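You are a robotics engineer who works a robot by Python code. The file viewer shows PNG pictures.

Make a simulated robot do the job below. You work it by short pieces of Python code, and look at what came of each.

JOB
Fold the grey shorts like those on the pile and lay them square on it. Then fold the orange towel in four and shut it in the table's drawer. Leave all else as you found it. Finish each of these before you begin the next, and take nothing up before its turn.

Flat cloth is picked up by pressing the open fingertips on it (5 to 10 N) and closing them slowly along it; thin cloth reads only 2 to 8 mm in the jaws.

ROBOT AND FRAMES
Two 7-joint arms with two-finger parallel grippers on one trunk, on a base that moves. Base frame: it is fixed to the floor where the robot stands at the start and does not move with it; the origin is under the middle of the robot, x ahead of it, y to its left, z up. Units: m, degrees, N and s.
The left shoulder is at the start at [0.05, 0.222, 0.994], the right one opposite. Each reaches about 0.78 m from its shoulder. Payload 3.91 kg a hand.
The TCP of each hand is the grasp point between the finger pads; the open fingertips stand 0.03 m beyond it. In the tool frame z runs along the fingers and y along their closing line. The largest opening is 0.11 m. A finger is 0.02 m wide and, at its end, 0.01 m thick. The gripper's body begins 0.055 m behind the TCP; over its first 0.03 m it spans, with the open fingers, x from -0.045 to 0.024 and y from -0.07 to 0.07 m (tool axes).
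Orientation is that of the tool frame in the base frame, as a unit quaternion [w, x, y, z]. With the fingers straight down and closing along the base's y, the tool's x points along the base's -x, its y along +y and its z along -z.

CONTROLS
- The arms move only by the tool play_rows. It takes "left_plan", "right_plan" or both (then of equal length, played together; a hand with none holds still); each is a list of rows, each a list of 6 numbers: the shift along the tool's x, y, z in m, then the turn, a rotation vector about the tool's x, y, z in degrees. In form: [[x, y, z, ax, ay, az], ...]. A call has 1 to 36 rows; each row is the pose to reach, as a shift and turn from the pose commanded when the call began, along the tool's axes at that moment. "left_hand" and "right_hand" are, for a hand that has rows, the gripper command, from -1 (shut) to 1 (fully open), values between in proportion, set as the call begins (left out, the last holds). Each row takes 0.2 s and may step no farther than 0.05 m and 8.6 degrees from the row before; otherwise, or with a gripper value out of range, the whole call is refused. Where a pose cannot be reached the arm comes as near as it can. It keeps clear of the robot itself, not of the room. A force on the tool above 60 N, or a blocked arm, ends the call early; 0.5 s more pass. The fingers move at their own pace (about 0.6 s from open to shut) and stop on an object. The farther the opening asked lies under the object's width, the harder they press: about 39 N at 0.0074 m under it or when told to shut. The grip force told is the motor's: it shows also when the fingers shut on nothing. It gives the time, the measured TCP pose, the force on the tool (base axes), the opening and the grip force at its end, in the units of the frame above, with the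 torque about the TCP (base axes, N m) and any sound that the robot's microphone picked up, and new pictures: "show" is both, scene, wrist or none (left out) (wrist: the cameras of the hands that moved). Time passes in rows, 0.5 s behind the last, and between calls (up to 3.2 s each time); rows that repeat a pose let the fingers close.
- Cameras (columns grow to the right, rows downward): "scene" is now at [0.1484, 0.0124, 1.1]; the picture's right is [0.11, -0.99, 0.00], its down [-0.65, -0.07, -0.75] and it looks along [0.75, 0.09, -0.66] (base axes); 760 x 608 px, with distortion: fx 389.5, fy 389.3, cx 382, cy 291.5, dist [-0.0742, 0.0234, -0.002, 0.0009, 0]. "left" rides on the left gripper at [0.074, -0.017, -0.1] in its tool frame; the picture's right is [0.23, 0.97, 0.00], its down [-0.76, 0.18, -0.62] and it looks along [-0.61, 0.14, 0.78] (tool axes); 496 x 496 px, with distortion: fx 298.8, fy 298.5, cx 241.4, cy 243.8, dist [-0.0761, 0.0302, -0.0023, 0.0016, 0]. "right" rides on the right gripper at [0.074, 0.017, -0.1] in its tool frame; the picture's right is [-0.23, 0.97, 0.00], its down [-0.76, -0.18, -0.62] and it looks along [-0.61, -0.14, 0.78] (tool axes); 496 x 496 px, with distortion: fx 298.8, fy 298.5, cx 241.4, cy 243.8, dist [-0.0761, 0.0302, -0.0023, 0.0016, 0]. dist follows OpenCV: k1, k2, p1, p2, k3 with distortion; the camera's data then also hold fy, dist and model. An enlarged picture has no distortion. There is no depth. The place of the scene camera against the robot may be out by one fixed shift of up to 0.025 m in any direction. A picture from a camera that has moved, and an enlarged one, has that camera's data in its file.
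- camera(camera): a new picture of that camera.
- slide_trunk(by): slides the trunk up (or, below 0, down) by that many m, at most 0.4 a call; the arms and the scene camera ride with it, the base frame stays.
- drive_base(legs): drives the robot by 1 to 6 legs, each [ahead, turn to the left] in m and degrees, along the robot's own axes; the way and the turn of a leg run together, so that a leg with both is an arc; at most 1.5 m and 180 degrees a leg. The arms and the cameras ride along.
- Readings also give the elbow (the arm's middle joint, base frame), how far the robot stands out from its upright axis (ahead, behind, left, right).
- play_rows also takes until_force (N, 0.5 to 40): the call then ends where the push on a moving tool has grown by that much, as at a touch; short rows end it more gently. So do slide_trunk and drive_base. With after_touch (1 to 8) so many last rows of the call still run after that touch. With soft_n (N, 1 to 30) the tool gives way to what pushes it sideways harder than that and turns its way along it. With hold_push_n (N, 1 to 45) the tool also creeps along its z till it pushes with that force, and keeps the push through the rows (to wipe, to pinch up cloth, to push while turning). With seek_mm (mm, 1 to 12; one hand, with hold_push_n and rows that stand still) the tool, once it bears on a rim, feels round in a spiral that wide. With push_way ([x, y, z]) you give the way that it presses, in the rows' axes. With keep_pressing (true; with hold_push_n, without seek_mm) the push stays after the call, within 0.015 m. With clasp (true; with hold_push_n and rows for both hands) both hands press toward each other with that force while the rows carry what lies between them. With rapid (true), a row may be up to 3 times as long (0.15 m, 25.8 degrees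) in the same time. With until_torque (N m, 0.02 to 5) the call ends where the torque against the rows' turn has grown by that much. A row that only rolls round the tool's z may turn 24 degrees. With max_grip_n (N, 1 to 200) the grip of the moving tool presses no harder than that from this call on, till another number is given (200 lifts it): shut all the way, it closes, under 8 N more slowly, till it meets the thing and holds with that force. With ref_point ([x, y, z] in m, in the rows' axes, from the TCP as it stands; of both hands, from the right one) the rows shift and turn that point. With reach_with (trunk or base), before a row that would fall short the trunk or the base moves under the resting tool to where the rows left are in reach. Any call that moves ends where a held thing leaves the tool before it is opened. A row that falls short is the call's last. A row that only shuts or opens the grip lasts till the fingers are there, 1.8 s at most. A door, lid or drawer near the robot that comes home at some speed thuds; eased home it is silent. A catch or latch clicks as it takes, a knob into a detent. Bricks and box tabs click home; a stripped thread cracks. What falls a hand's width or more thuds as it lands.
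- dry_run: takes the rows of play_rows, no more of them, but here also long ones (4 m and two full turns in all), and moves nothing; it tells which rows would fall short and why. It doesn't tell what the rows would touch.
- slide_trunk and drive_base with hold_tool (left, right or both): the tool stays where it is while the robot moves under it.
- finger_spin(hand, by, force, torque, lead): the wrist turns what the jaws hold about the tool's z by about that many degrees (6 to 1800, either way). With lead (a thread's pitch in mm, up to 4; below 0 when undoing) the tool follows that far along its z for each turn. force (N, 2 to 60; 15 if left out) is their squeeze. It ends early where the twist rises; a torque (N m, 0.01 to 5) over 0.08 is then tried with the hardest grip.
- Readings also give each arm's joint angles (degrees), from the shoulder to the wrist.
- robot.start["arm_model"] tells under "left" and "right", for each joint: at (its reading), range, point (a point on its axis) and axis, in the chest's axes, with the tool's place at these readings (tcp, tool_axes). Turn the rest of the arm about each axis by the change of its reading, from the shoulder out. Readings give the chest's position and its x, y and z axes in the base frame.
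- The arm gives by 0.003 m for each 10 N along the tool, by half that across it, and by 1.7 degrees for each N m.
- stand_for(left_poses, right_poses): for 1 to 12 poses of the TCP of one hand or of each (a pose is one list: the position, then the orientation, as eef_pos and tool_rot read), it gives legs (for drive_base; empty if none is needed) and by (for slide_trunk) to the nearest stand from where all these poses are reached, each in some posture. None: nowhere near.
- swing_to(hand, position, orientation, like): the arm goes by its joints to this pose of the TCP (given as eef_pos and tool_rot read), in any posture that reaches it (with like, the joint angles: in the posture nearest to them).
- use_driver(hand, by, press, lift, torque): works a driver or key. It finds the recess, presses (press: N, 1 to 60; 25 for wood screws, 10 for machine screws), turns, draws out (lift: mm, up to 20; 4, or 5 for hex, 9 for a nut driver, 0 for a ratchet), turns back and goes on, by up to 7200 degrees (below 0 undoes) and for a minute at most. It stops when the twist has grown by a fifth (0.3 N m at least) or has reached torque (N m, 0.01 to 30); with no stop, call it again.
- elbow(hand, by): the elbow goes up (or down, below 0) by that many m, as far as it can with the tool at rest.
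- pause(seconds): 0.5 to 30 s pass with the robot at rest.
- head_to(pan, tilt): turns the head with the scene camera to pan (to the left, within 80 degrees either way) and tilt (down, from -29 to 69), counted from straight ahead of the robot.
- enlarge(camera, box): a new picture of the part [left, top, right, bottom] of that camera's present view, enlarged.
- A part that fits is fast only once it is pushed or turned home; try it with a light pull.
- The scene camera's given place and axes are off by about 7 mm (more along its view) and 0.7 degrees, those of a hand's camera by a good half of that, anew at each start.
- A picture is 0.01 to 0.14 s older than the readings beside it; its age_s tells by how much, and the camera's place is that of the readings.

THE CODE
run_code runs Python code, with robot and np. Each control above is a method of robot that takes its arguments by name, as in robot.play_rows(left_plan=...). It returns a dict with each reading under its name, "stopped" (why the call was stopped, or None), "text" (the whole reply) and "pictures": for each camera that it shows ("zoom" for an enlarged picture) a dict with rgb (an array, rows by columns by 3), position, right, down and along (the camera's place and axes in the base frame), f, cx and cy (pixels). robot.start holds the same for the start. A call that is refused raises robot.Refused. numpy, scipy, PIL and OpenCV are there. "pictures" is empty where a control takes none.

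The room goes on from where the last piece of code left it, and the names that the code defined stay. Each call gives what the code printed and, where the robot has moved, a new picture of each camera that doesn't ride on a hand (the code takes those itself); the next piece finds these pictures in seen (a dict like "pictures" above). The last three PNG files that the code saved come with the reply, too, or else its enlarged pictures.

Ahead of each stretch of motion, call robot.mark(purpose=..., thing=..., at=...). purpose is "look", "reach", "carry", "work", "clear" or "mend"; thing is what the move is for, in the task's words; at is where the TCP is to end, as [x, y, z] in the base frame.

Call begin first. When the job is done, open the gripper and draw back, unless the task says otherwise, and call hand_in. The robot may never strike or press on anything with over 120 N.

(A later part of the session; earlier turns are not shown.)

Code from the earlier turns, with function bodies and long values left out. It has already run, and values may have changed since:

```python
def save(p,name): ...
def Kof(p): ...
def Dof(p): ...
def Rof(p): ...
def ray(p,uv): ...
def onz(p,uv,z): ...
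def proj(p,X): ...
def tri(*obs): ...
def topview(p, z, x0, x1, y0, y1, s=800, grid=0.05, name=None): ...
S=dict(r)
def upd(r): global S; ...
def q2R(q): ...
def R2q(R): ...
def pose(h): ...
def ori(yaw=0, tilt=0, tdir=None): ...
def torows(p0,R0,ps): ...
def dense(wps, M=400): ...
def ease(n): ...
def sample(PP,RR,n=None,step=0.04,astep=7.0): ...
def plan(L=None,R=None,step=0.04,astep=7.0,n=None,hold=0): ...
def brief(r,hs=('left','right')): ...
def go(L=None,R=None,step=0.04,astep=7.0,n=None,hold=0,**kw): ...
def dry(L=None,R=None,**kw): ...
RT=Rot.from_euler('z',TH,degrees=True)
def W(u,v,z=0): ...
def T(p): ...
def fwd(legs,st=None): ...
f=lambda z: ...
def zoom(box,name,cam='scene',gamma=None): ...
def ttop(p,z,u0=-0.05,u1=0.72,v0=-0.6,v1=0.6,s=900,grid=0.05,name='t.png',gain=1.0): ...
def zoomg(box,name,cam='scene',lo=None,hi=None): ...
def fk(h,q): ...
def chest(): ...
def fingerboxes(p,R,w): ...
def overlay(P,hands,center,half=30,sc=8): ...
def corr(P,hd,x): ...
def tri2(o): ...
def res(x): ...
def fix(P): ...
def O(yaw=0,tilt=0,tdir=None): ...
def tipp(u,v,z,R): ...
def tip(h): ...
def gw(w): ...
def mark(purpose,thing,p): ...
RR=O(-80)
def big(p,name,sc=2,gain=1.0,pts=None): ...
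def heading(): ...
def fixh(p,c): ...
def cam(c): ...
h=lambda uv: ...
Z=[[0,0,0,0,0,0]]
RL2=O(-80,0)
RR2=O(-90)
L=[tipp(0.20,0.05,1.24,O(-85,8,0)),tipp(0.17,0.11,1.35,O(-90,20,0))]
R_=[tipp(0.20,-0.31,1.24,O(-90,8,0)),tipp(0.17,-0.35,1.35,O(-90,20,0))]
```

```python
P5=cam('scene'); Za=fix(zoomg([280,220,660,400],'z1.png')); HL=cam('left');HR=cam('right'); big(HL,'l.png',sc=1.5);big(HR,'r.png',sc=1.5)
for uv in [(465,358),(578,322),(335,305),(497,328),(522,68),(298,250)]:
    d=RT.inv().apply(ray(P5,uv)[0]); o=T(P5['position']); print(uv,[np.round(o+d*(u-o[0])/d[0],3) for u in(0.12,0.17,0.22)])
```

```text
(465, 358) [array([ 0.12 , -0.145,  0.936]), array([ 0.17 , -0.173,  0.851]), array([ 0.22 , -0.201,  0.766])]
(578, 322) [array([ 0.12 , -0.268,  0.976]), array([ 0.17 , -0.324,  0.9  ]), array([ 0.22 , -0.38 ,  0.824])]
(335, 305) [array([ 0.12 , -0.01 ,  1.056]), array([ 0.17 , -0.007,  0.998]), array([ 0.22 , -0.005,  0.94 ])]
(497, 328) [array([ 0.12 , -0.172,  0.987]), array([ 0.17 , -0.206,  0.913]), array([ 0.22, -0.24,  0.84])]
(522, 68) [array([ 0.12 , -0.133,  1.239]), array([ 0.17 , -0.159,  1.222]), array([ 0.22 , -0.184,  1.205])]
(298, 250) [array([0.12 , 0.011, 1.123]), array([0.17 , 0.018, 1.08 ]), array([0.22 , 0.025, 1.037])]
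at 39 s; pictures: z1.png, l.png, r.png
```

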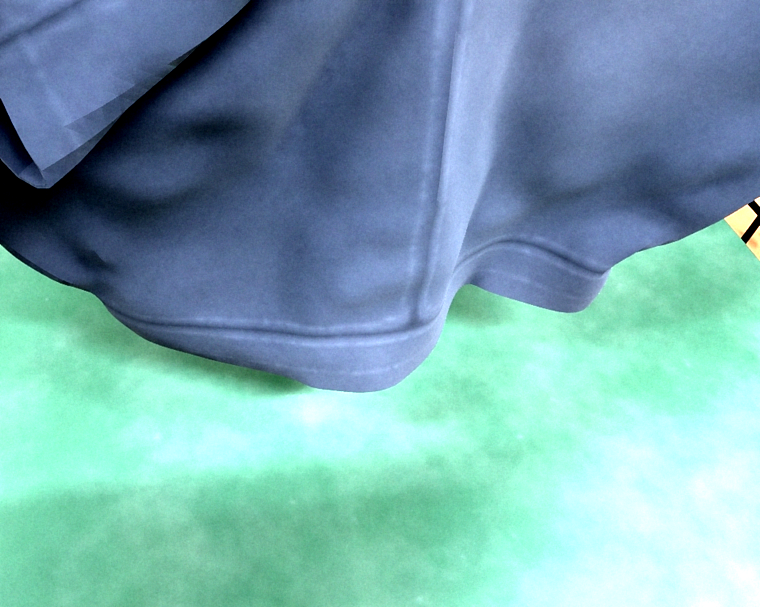

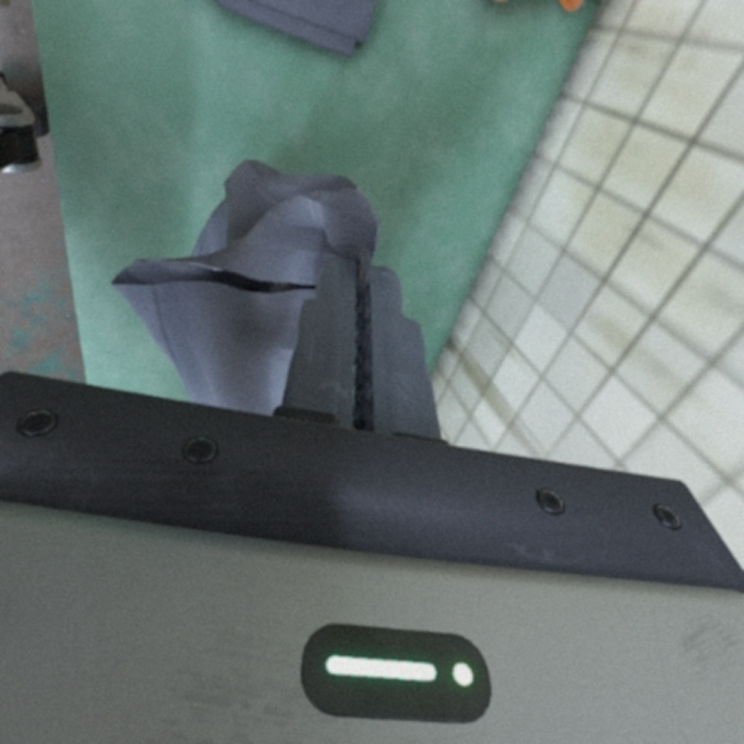

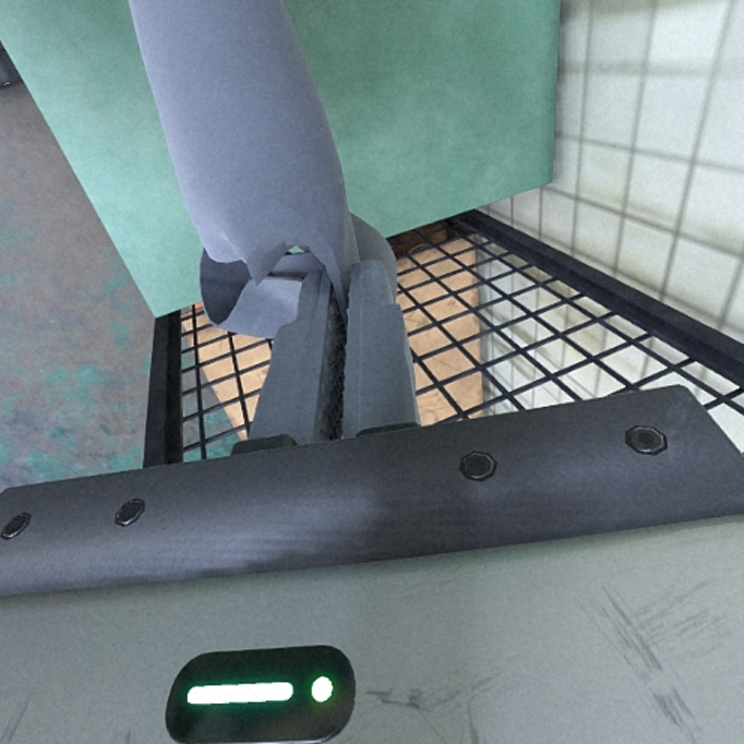

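```python
def both(pts,vl,vr):
    return [tipp(u,a,z,O(-90,t,0)) for (u,z,t),a in zip(pts,vl)],[tipp(u,a,z,O(-90,t,0)) for (u,z,t),a in zip(pts,vr)]
pts=[(0.075,1.335,20),(0.07,1.28,20),(0.21,1.17,25),(0.37,1.02,36),(0.48,0.875,45)]
L,R_=both(pts,[0.11,0.11,0.11,0.11,0.105],[-0.365,-0.37,-0.37,-0.375,-0.375])
_=dry(L=L,R=R_,step=0.028)
print(len(plan(L=L,R=R_,step=0.028)['left_plan']))
```

```text
right hand would fall short: row 4, 5, 6 (row 4: joint 1, 6 at its end (1 is at the shoulder); short by 0.018 m and 0.0 degrees; another posture of the arm reaches the last pose; with reach_with the robot looks for a place from which the rows are in reach)
28
at 42 s; pictures: scene
```

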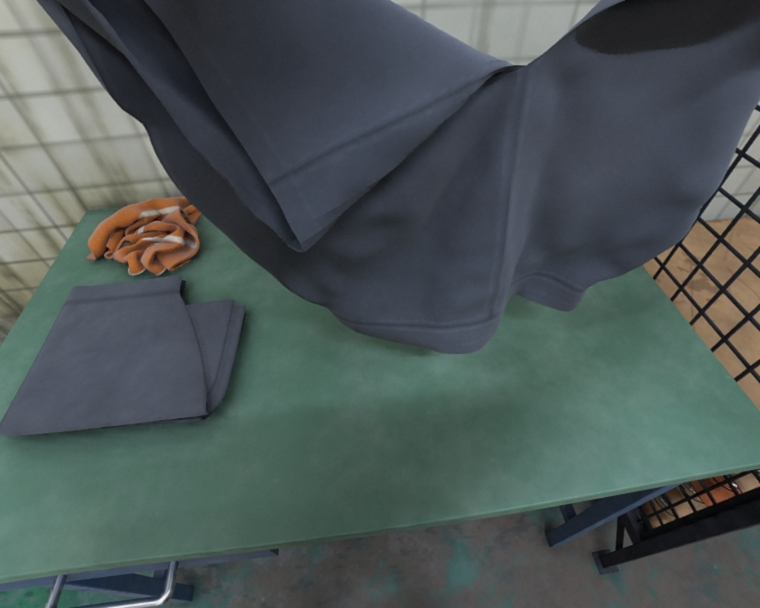

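```python
pts=[(0.085,1.33,32),(0.08,1.275,32),(0.21,1.17,33),(0.37,1.02,39),(0.485,0.875,46)]
L,R_=both(pts,[0.11,0.11,0.11,0.11,0.105],[-0.365,-0.37,-0.37,-0.375,-0.375])
d=dry(L=L,R=R_,step=0.026)
if 'every row' in d['text']:
    mark('work','grey shorts',R_[-1][0])
    r=go(L=L,R=R_,step=0.026); print(T(S['right_elbow']))
```

```text
every row is in reach
t 51.0 stopped None
  left pos [1.028, -0.2104, 0.8975] F [-2.1, -3.2, 0.6] w 0.0027 g 29.3 elb [0.702, -0.018, 1.162] q [79.7, 6.8, -118.8, 45.2, 52.4, -33.4, -15.0]
  right pos [0.9561, -0.682, 0.8971] F [-0.8, 3.4, -0.1] w 0.0043 g 32.5 elb [0.563, -0.618, 1.152] q [75.0, 34.3, -107.9, 38.8, -84.5, 18.1, -80.5]
  >> left joints allow a turn about the tool's z of: [170.0, -250.0]
  >> right joints allow a turn about the tool's z of: [280.0, -90.0]
[ 0.0665 -0.3717  1.152 ]
at 51 s; pictures: scene
```

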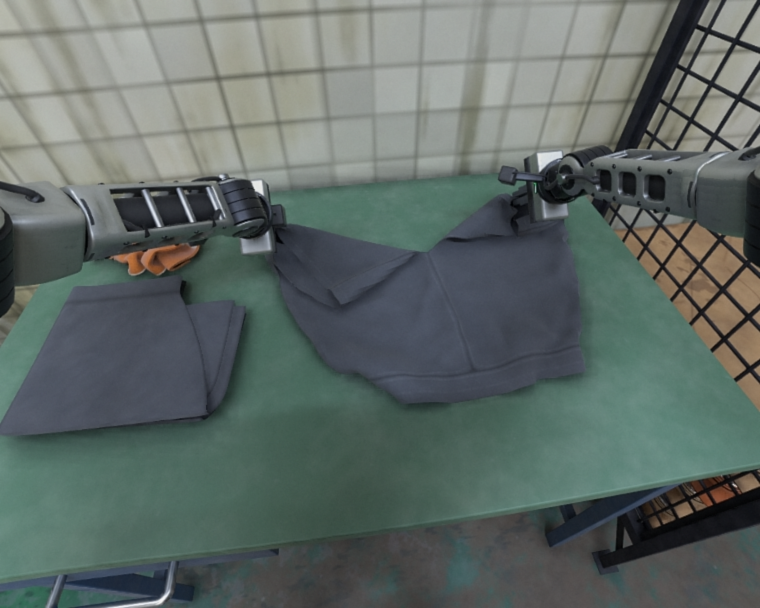

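```python
ZT=0.818
P6=cam('scene'); ttop(P6,ZT+0.008,u0=-0.05,u1=0.7,v0=-0.6,v1=0.3,s=1100,gain=1.4)
Za=fix(zoomg([265,215,445,415],'z1.png')); Zb=fix(zoomg([420,180,600,410],'z2.png'))
```

```text
at 51 s; pictures: t.png, z1.png, z2.png
```

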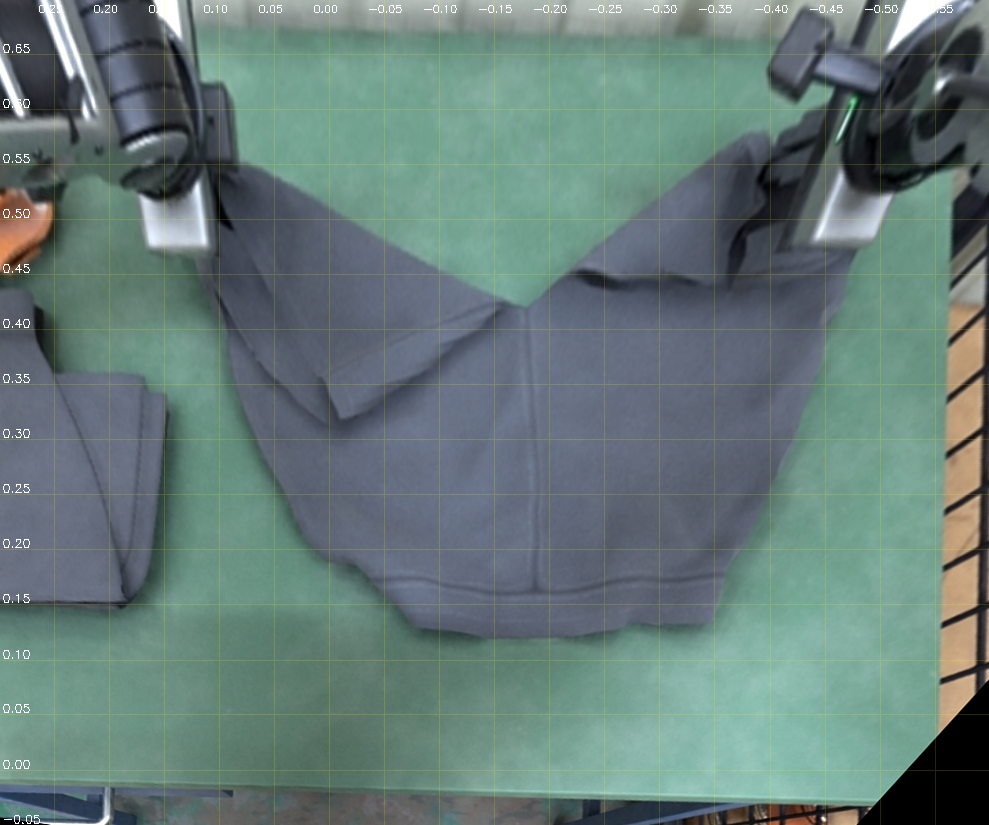

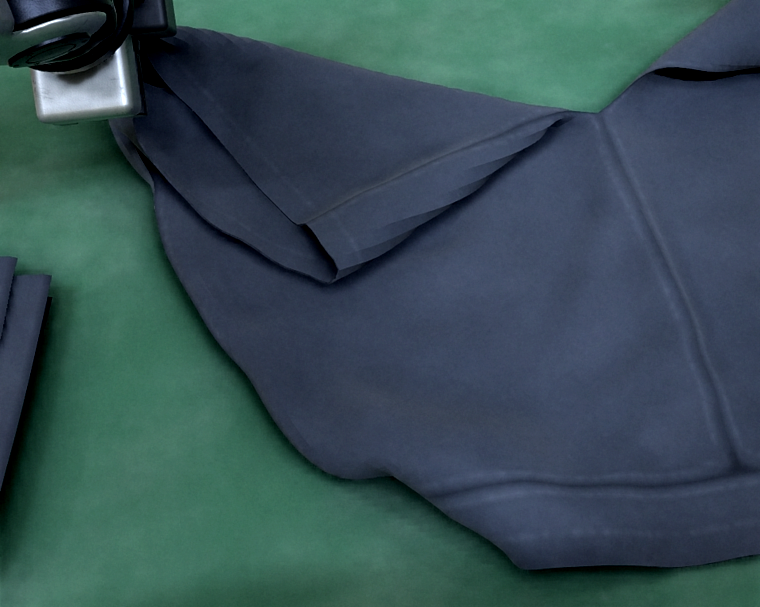

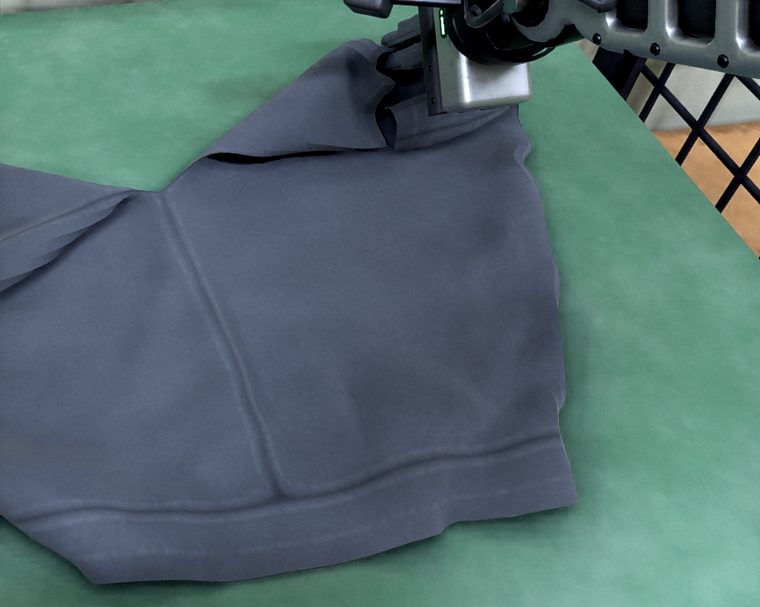

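```python
L=[tipp(0.505,0.06,1.13,O(-90,50,0))]; R_=[tipp(0.50,-0.39,1.08,O(-90,50,0))]
d=dry(L=L,R=R_,step=0.026)
if 'every row' in d['text']:
    mark('mend','grey shorts',L[-1][0])
    r=go(L=L,R=R_,step=0.03)
    P7=cam('scene'); Za=fix(zoomg([280,200,600,400],'z1.png'))
```

```text
every row is in reach
t 53.4 stopped None
  left pos [1.0391, -0.2539, 1.1492] F [-1.3, -0.6, -3.0] w 0.0027 g 29.8 elb [0.701, -0.0179, 1.29] q [104.2, 6.9, -109.6, 52.7, 70.9, -51.5, -31.0]
  right pos [0.9654, -0.6983, 1.0995] F [-0.4, 0.6, -3.2] w 0.0043 g 32.3 elb [0.535, -0.657, 1.253] q [99.3, 44.4, -110.2, 55.3, -89.0, 33.4, -74.0]
  >> left joints allow a turn about the tool's z of: [140.0, -210.0]
  >> right joints allow a turn about the tool's z of: [250.0, -90.0]
at 54 s; pictures: scene, z1.png
```

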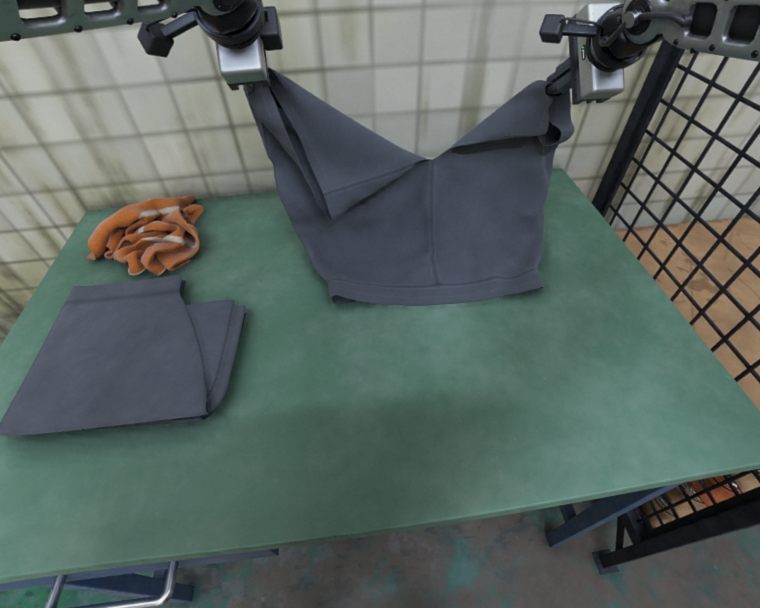

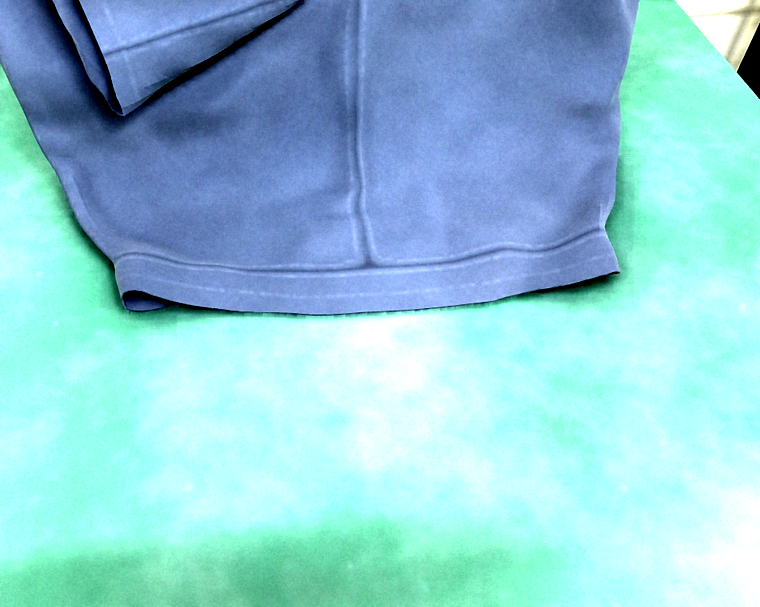

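```python
print(T(onz(Za,[(124,308),(620,272),(368,267),(116,262),(603,228)],ZT+0.005)))
L=[tipp(0.545,0.07,0.975,O(-90,60,0))]; R_=[tipp(0.535,-0.385,0.965,O(-90,60,0))]
d=dry(L=L,R=R_,step=0.026)
if 'every row' in d['text']:
    mark('carry','grey shorts',L[-1][0])
    r=go(L=L,R=R_,step=0.035)
    mark('clear','grey shorts',L[-1][0])
    r=upd(robot.play_rows(left_plan=Z*2,right_plan=Z*2,left_hand=gw(0.06),right_hand=gw(0.06))); brief(r)
    big(cam('left'),'l.png',sc=1.5);big(cam('right'),'r.png',sc=1.5)
```

```text
[[ 0.3264  0.0043  0.823 ]
 [ 0.3012 -0.3578  0.823 ]
 [ 0.3366 -0.1772  0.823 ]
 [ 0.3727  0.0072  0.823 ]
 [ 0.3466 -0.3647  0.823 ]]
every row is in reach
t 56.5 stopped None
  left pos [1.077, -0.2489, 0.9899] F [-0.4, -1.9, 0.1] w 0.0027 g 29.8 elb [0.698, -0.058, 1.18] q [83.3, -1.0, -118.1, 33.9, 43.7, -31.2, -9.4]
  right pos [0.9983, -0.6981, 0.9795] F [-0.4, 1.2, -1.4] w 0.0039 g 31.9 elb [0.568, -0.617, 1.167] q [78.1, 34.1, -103.0, 35.9, -84.0, 10.6, -85.0]
  >> left joints allow a turn about the tool's z of: [170.0, -240.0]
  >> right joints allow a turn about the tool's z of: [360.0, -90.0]
t 57.5 stopped None
  left pos [1.0771, -0.2489, 0.9899] F [-0.4, -1.9, 0.6] w 0.0601 g 0.1 elb [0.698, -0.059, 1.18] q [83.3, -1.1, -118.0, 33.7, 44.0, -31.2, -9.6]
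  right pos [0.9984, -0.6983, 0.9798] F [-0.8, 2.1, -1.2] w 0.0601 g 0.1 elb [0.568, -0.617, 1.167] q [78.1, 34.1, -102.8, 35.8, -83.8, 10.8, -85.4]
  >> left joints allow a turn about the tool's z of: [170.0, -240.0]
  >> right joints allow a turn about the tool's z of: [360.0, -90.0]
at 58 s; pictures: scene, l.png, r.png
```

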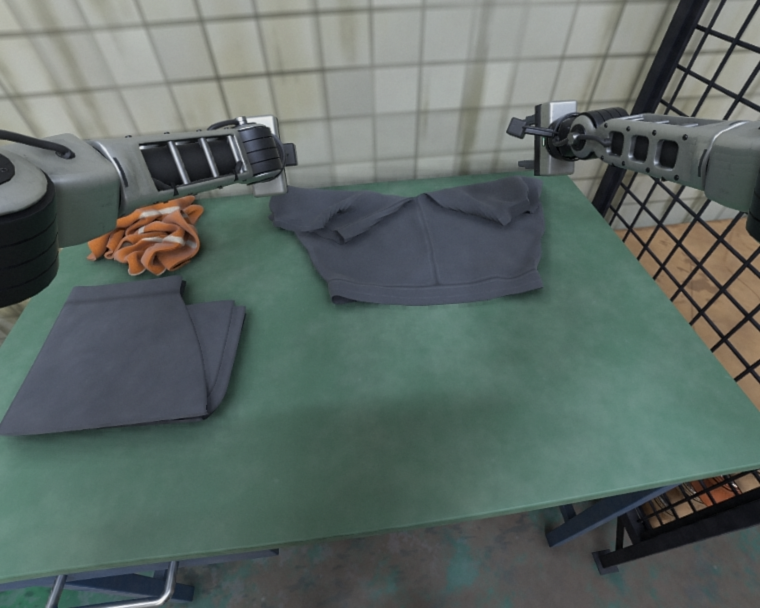

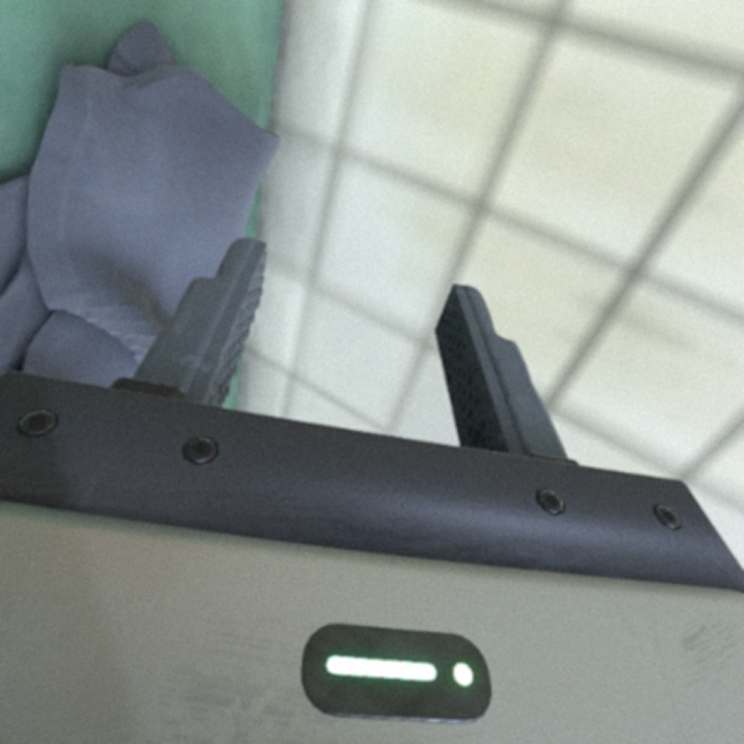

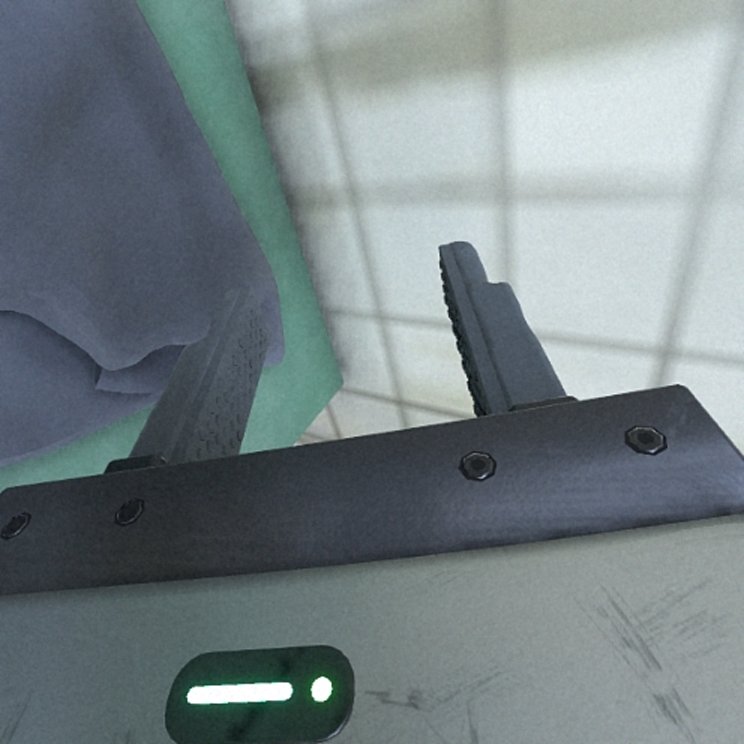

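```python
RL=O(-183,18,-3); RR=O(-185,12,-5)
gL=tipp(0.339,-0.007,0.826,RL); gR=tipp(0.320,-0.347,0.826,RR)
hR=(gR[0]-RR.apply([0,0,0.07]),RR); hL=(gL[0]-RL.apply([0,0,0.07]),RL)
L=[tipp(0.42,0.035,0.97,O(-135,38,0)),hL]; R_=[tipp(0.41,-0.365,0.96,O(-135,34,0)),hR]
d=dry(L=L+[gL],R=R_+[gR])
if 'every row' in d['text']:
    mark('reach','grey shorts',hL[0])
    r=go(L=L,R=R_,astep=8)
    HL=cam('left');HR=cam('right')
    big(HL,'l.png',pts=fingerboxes(*gL,0.06)); big(HR,'r.png',pts=fingerboxes(*gR,0.06))
```

```text
every row is in reach
t 61.2 stopped None
  left pos [0.8574, -0.2926, 0.9208] F [0.8, -0.6, 0.3] w 0.0601 g 0.1 elb [0.705, -0.041, 1.233] q [93.9, 2.4, -121.8, 71.2, 86.1, -53.9, -108.6]
  right pos [0.7976, -0.6266, 0.9235] F [-0.2, 1.1, 0.4] w 0.0601 g 0.0 elb [0.498, -0.684, 1.213] q [88.9, 53.5, -110.6, 81.4, -94.9, 58.6, 35.9]
  >> left joints allow a turn about the tool's z of: [60.0, -280.0]
  >> right joints allow a turn about the tool's z of: [130.0, -200.0]
at 61 s; pictures: scene, l.png, r.png
```

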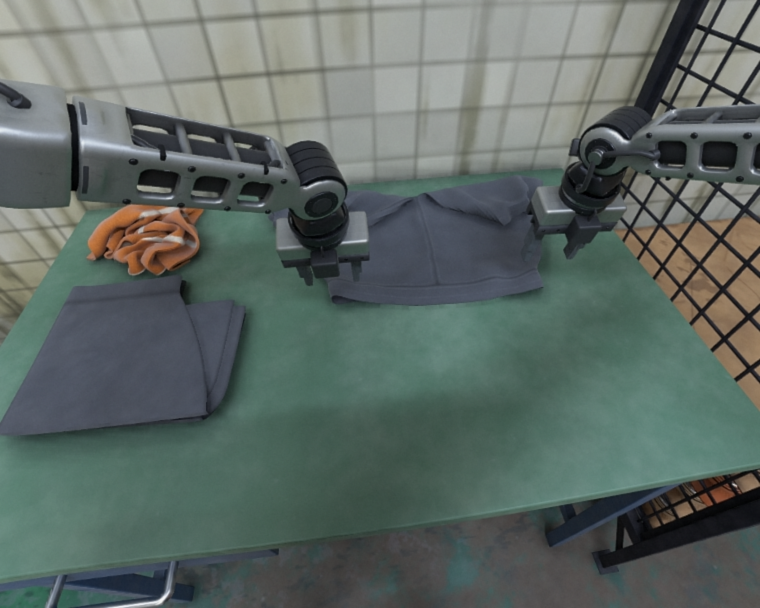

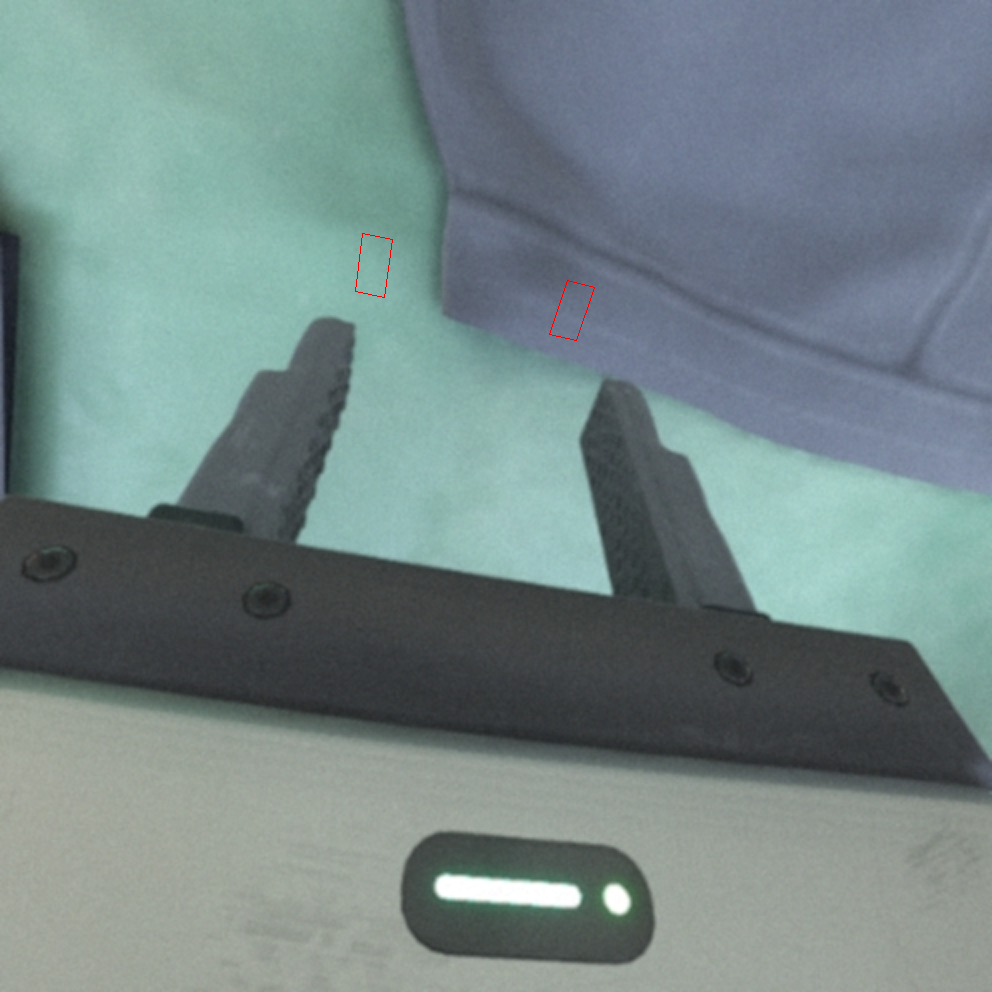

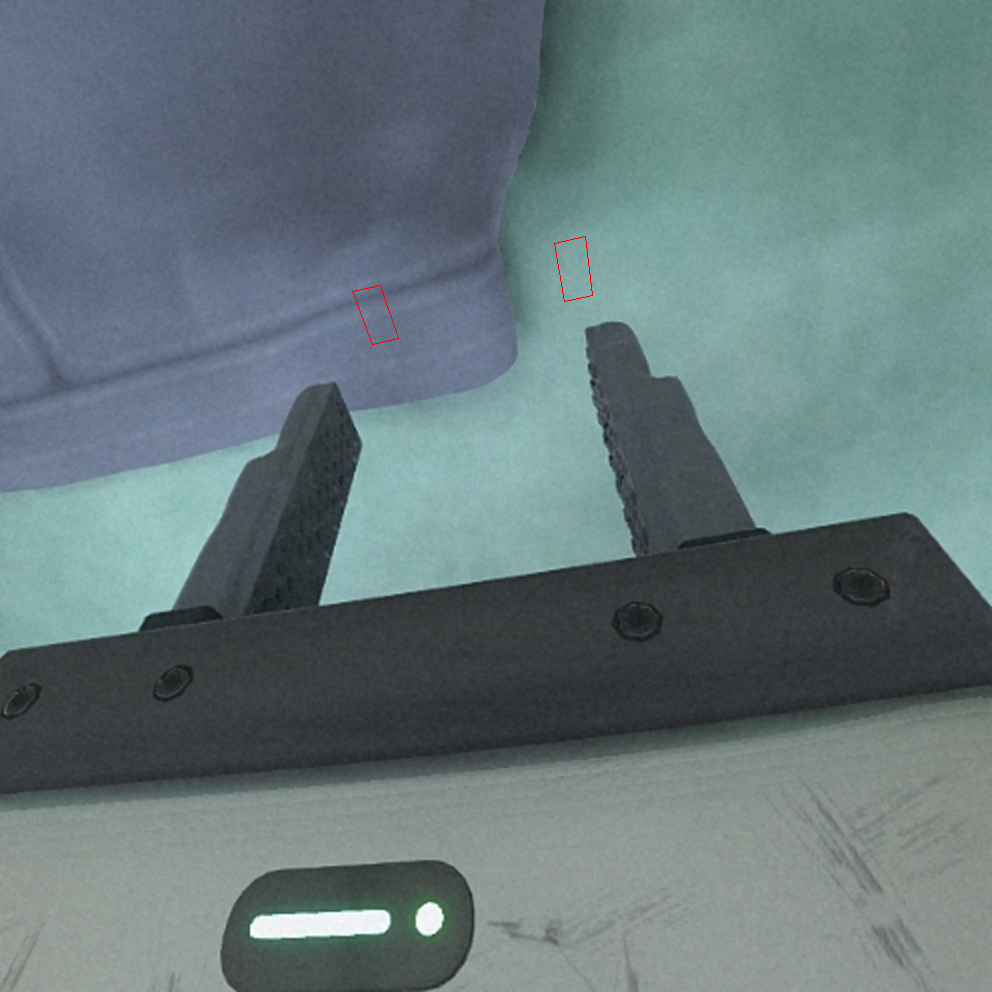

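```python
for n,o in dict(Lc=[(HL,h((443,314))),(Za,(122,300))],Ll=[(HL,h((450,192))),(Za,(116,262))],Rc=[(HR,h((515,362))),(Za,(620,272))],Rl=[(HR,h((497,250))),(Za,(603,228))],c=[(HL,h((913,372))),(HR,h((62,383))),(Za,(368,267))]).items():
    X,e=tri2(o); print(n,T(X),e)
def pinch(L=None,R=None,press=7,grip=35,npress=5):
    hs=[h for h,w in(('left',L),('right',R)) if w is not None]
    r=go(L=L,R=R,step=0.025)
    kw={h+'_plan':Z*npress for h in hs}
    r=upd(robot.play_rows(**kw,hold_push_n=press)); brief(r,hs); print([tip(h) for h in hs])
    kw={h+'_plan':Z*6 for h in hs}; kw.update({h+'_hand':-1 for h in hs})
    r=upd(robot.play_rows(**kw,hold_push_n=press,max_grip_n=grip)); brief(r,hs); print([tip(h) for h in hs])
gL=tipp(0.339,-0.009,0.829,RL); gR=tipp(0.315,-0.346,0.828,RR)
mark('reach','grey shorts',gL[0])
pinch(L=[gL],R=[gR])
big(cam('left'),'l.png',sc=1.5);big(cam('right'),'r.png',sc=1.5)
```

```text
Lc [0.329  0.0037 0.829 ] [-2.329  -0.1756  0.7574 -0.1303]
Ll [0.3675 0.0064 0.8285] [-0.9218 -0.0916  0.2906 -0.0335]
Rc [ 0.2943 -0.3535  0.8307] [-1.9776 -0.7003  0.7312  0.1844]
Rl [ 0.333  -0.3576  0.8362] [-5.143  -1.9573  1.5803  0.5089]
c [ 0.3377 -0.1802  0.8236] [-5.503  -0.487  -1.4075  0.7022  1.6117 -0.897 ]
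t 62.5 stopped None
  left pos [0.8786, -0.2985, 0.8582] F [-0.1, -0.7, 0.3] w 0.0601 g 0.1 elb [0.696, -0.069, 1.182] q [84.0, -3.4, -124.1, 54.8, 86.8, -49.7, -116.0]
  right pos [0.8057, -0.6289, 0.8575] F [0.4, 0.9, 1.4] w 0.0601 g 0.1 elb [0.518, -0.668, 1.181] q [80.2, 47.9, -110.7, 71.7, -95.1, 51.0, 33.4]
  >> left joints allow a turn about the tool's z of: [50.0, -290.0]
  >> right joints allow a turn about the tool's z of: [140.0, -200.0]
t 63.7 stopped None
  left pos [0.8808, -0.2989, 0.8543] F [-1.2, -0.4, 6.4] w 0.0601 g 0.0 elb [0.695, -0.071, 1.177] q [83.0, -3.7, -123.8, 53.1, 86.8, -49.3, -117.2]
  right pos [0.8072, -0.6291, 0.8536] F [0.0, 0.2, 4.0] w 0.0601 g 0.0 elb [0.52, -0.666, 1.178] q [79.5, 47.3, -110.5, 70.5, -94.8, 50.4, 32.8]
  >> left joints allow a turn about the tool's z of: [50.0, -290.0]
  >> right joints allow a turn about the tool's z of: [140.0, -200.0]
[array([ 0.3417, -0.0088,  0.8258]), array([ 0.3159, -0.3463,  0.8243])]
t 66.8 stopped None
  left pos [0.8795, -0.3035, 0.8546] F [-0.8, -5.0, 7.5] w 0.0031 g 38.6 elb [0.694, -0.074, 1.175] q [82.6, -4.3, -123.4, 52.5, 86.7, -49.3, -117.5]
  right pos [0.81, -0.6242, 0.8535] F [1.8, 7.0, 5.4] w 0.0031 g 38.8 elb [0.522, -0.664, 1.176] q [79.1, 46.7, -110.0, 69.7, -93.8, 50.4, 31.9]
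  >> left joints allow a turn about the tool's z of: [50.0, -290.0]
  >> right joints allow a turn about the tool's z of: [140.0, -200.0]
[array([ 0.3412, -0.0138,  0.8261]), array([ 0.3179, -0.3406,  0.8242])]
at 67 s; pictures: scene, l.png, r.png
```

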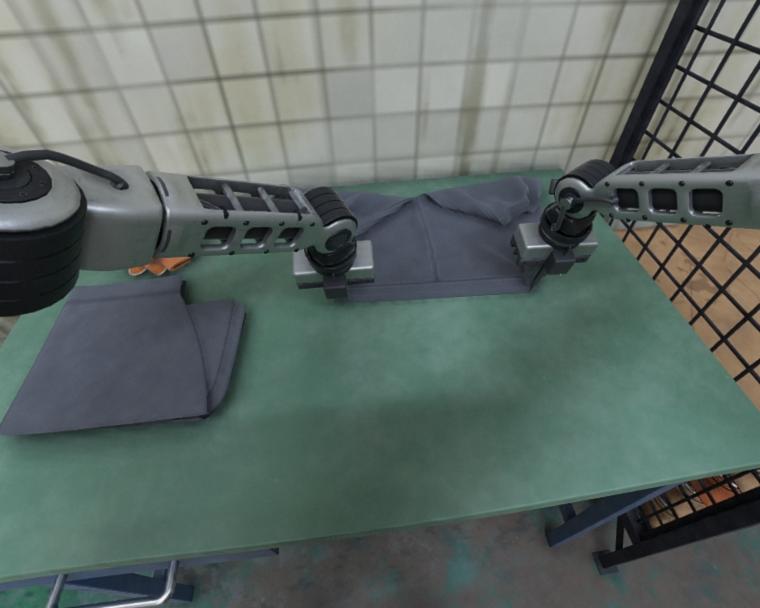

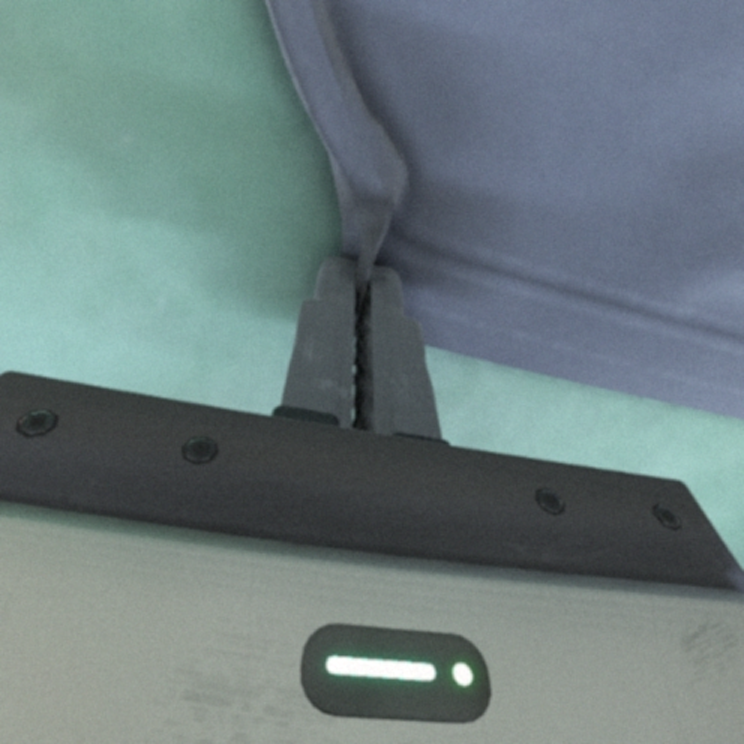

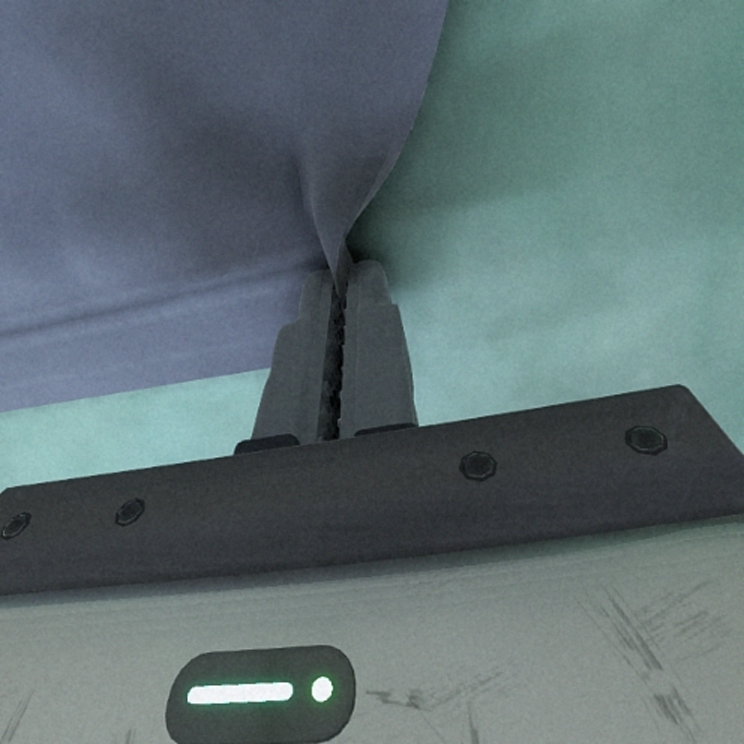

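```python
OFF={'left':np.zeros(3),'right':np.zeros(3)}
def pose(h): return np.array(S[h+'_eef_pos'],float)+OFF[h],q2R(S[h+'_tool_rot'])
def mpose(h): return np.array(S[h+'_eef_pos'],float),q2R(S[h+'_tool_rot'])
def tip(h): p,R=mpose(h); return T(p+R.apply([0,0,0.03]))
def go(L=None,R=None,step=0.04,astep=7.0,n=None,hold=0,**kw):
    r=upd(robot.play_rows(**plan(L,R,step,astep,n,hold),**kw))
    for h,w in(('left',L),('right',R)):
        if w is not None:
            d=np.array(w[-1][0])-np.array(S[h+'_eef_pos'])
            F=np.linalg.norm(S[h+'_ft_force'])
            OFF[h]=d if (r['stopped'] is None and np.linalg.norm(d)<0.012 and F>4.5) else np.zeros(3)
    hs=[h for h,w in(('left',L),('right',R)) if w is not None]
    brief(r,hs); print('  tips',[tip(h) for h in hs]); return r
def setoff(h,g):
    # commanded pose after a press that began at g: same place across the tool, a little deeper along it
    p,R=mpose(h); z=R.apply([0,0,1]); d=np.array(g[0])-p; d-=z*(d@z); OFF[h]=d+z*0.003
def brief(r,hs=('left','right')):
    print('t',r.get('clock'),'stopped',r.get('stopped'))
    for h in hs:
        if h+'_eef_pos' in r: print(' ',h,'F',r[h+'_ft_force'],'w',r[h+'_gripper_width'],'g',r[h+'_grip_force'],'elb',np.round(T(r[h+'_elbow']),2),'q',np.round(r[h+'_joint angles']))
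    known=('clock','left_','right_','trunk','robot x','stands','chest','head pan','left joints allow','right joints allow')
    for l in r['text'].split('\n'):
        if l and not l.startswith(known): print('  >>',l)
setoff('left',gL);setoff('right',gR);print(OFF)
def pair(u,vc,z,t,sep=0.318,yaw=-180):
    return tipp(u,vc+sep/2,z,O(yaw,t,0)),tipp(u,vc-sep/2,z,O(yaw,t,0))
ps=[pair(0.34,-0.177,0.90,18),pair(0.39,-0.177,1.08,28),pair(0.42,-0.177,1.22,36)]
L=[p[0] for p in ps];R_=[p[1] for p in ps]
d=dry(L=L,R=R_)
if 'every row' in d['text']:
    mark('work','grey shorts',L[-1][0])
    r=go(L=L,R=R_,step=0.035)
    Za=fix(zoomg([240,30,620,300],'z1.png'))
    big(cam('left'),'l.png',sc=1.5);big(cam('right'),'r.png',sc=1.5)
```

```text
{'left': array([ 0.0007,  0.0042, -0.0033]), 'right': array([-0.002 , -0.0047, -0.0033])}
every row is in reach
t 69.9 stopped None
  left F [-0.5, -1.0, -1.9] w 0.0031 g 39.1 elb [0.09 0.17 1.35] q [ 117.   -7. -107.   41.   95.  -74. -131.]
  right F [0.6, 2.8, -2.5] w 0.0031 g 39.1 elb [ 0.03 -0.41  1.31] q [114.  44. -97.  65. -92.  73.  22.]
  tips [array([ 0.4225, -0.0223,  1.2187]), array([ 0.4221, -0.3321,  1.217 ])]
at 71 s; pictures: scene, z1.png, l.png, r.png
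```

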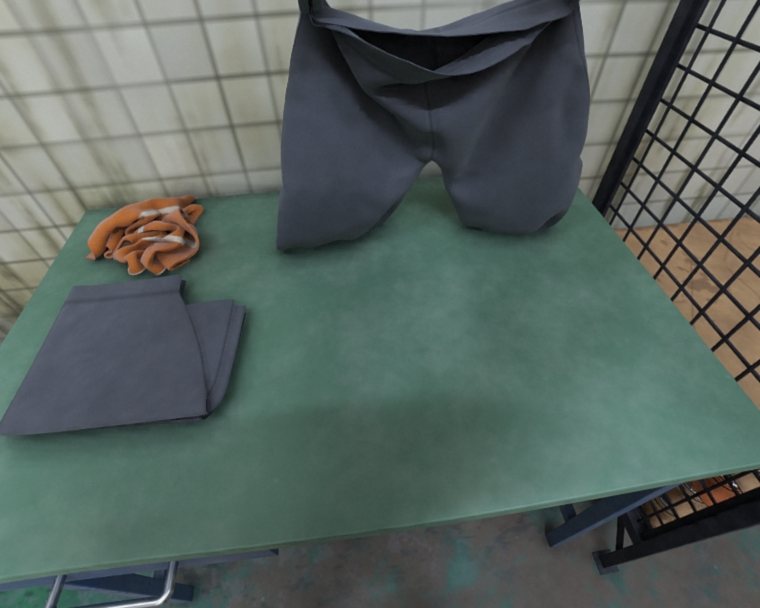

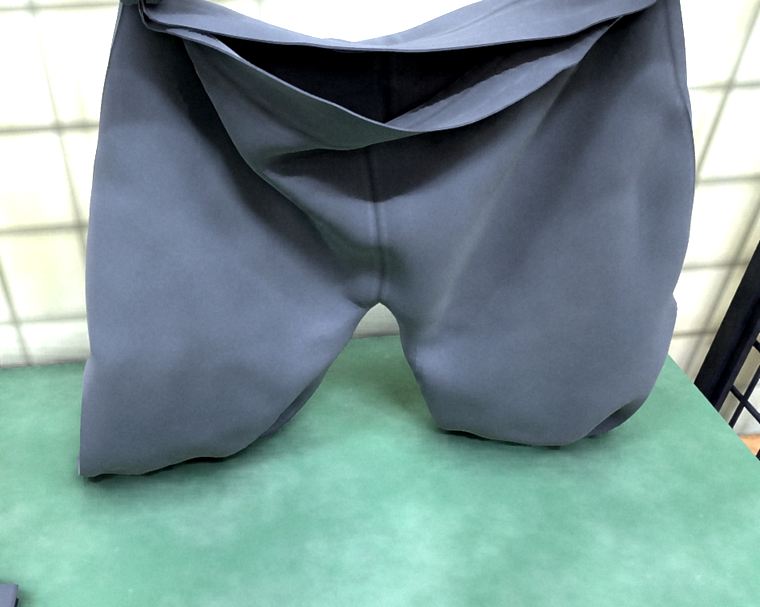

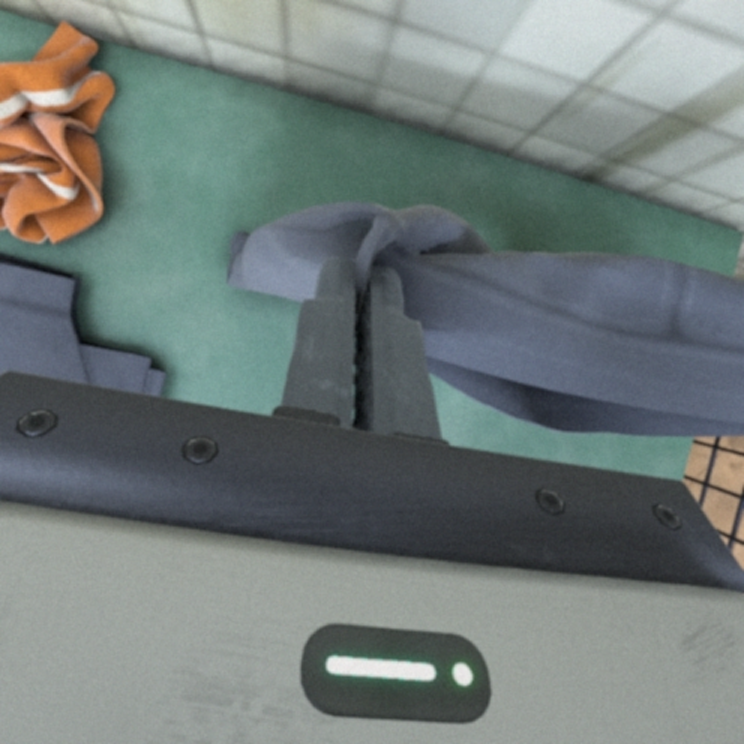

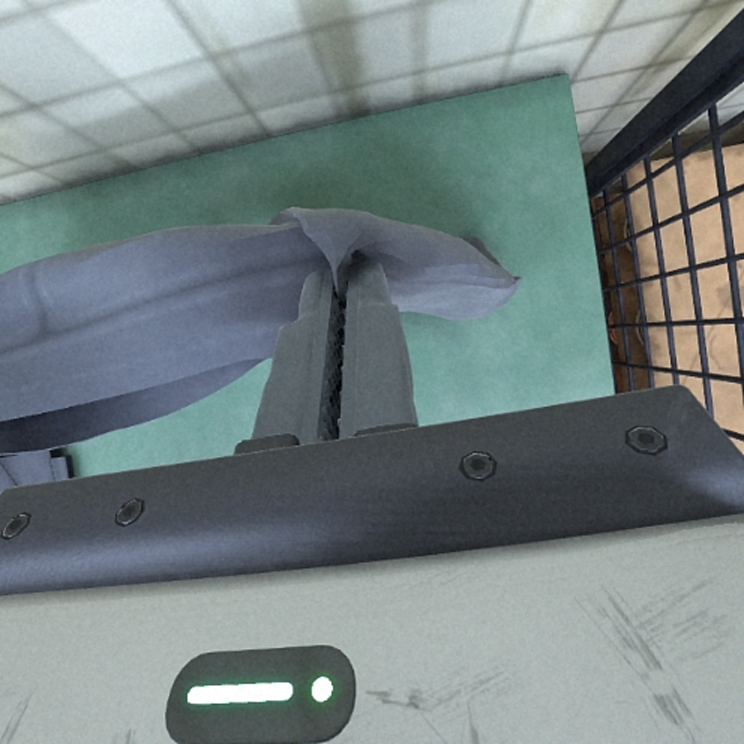

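```python
ps=[pair(0.31,-0.182,1.135,30,0.327),pair(0.17,-0.185,1.0,18,0.327),pair(0.06,-0.185,0.885,8,0.327)]
L=[p[0] for p in ps];R_=[p[1] for p in ps]
d=dry(L=L,R=R_)
if 'every row' in d['text']:
    mark('work','grey shorts',L[-1][0])
    r=go(L=L,R=R_,step=0.03)
    P8=cam('scene'); ttop(P8,ZT+0.008,u0=-0.05,u1=0.7,v0=-0.6,v1=0.3,s=1100,gain=1.4)
    big(cam('left'),'l.png',sc=1.5);big(cam('right'),'r.png',sc=1.5)
```

```text
every row is in reach
t 75.2 stopped None
  left F [0.5, -4.7, 1.5] w 0.0031 g 39.3 elb [0.11 0.2  1.27] q [ 102.   -2. -124.  117.   76.  -58.  -58.]
  right F [1.8, 5.1, -1.7] w 0.0031 g 38.9 elb [-0.18 -0.52  1.21] q [  86.   93. -116.  133. -117.   62.   46.]
  tips [array([ 0.0587, -0.0216,  0.886 ]), array([ 0.0596, -0.3451,  0.8855])]
at 75 s; pictures: scene, t.png, l.png, r.png
```

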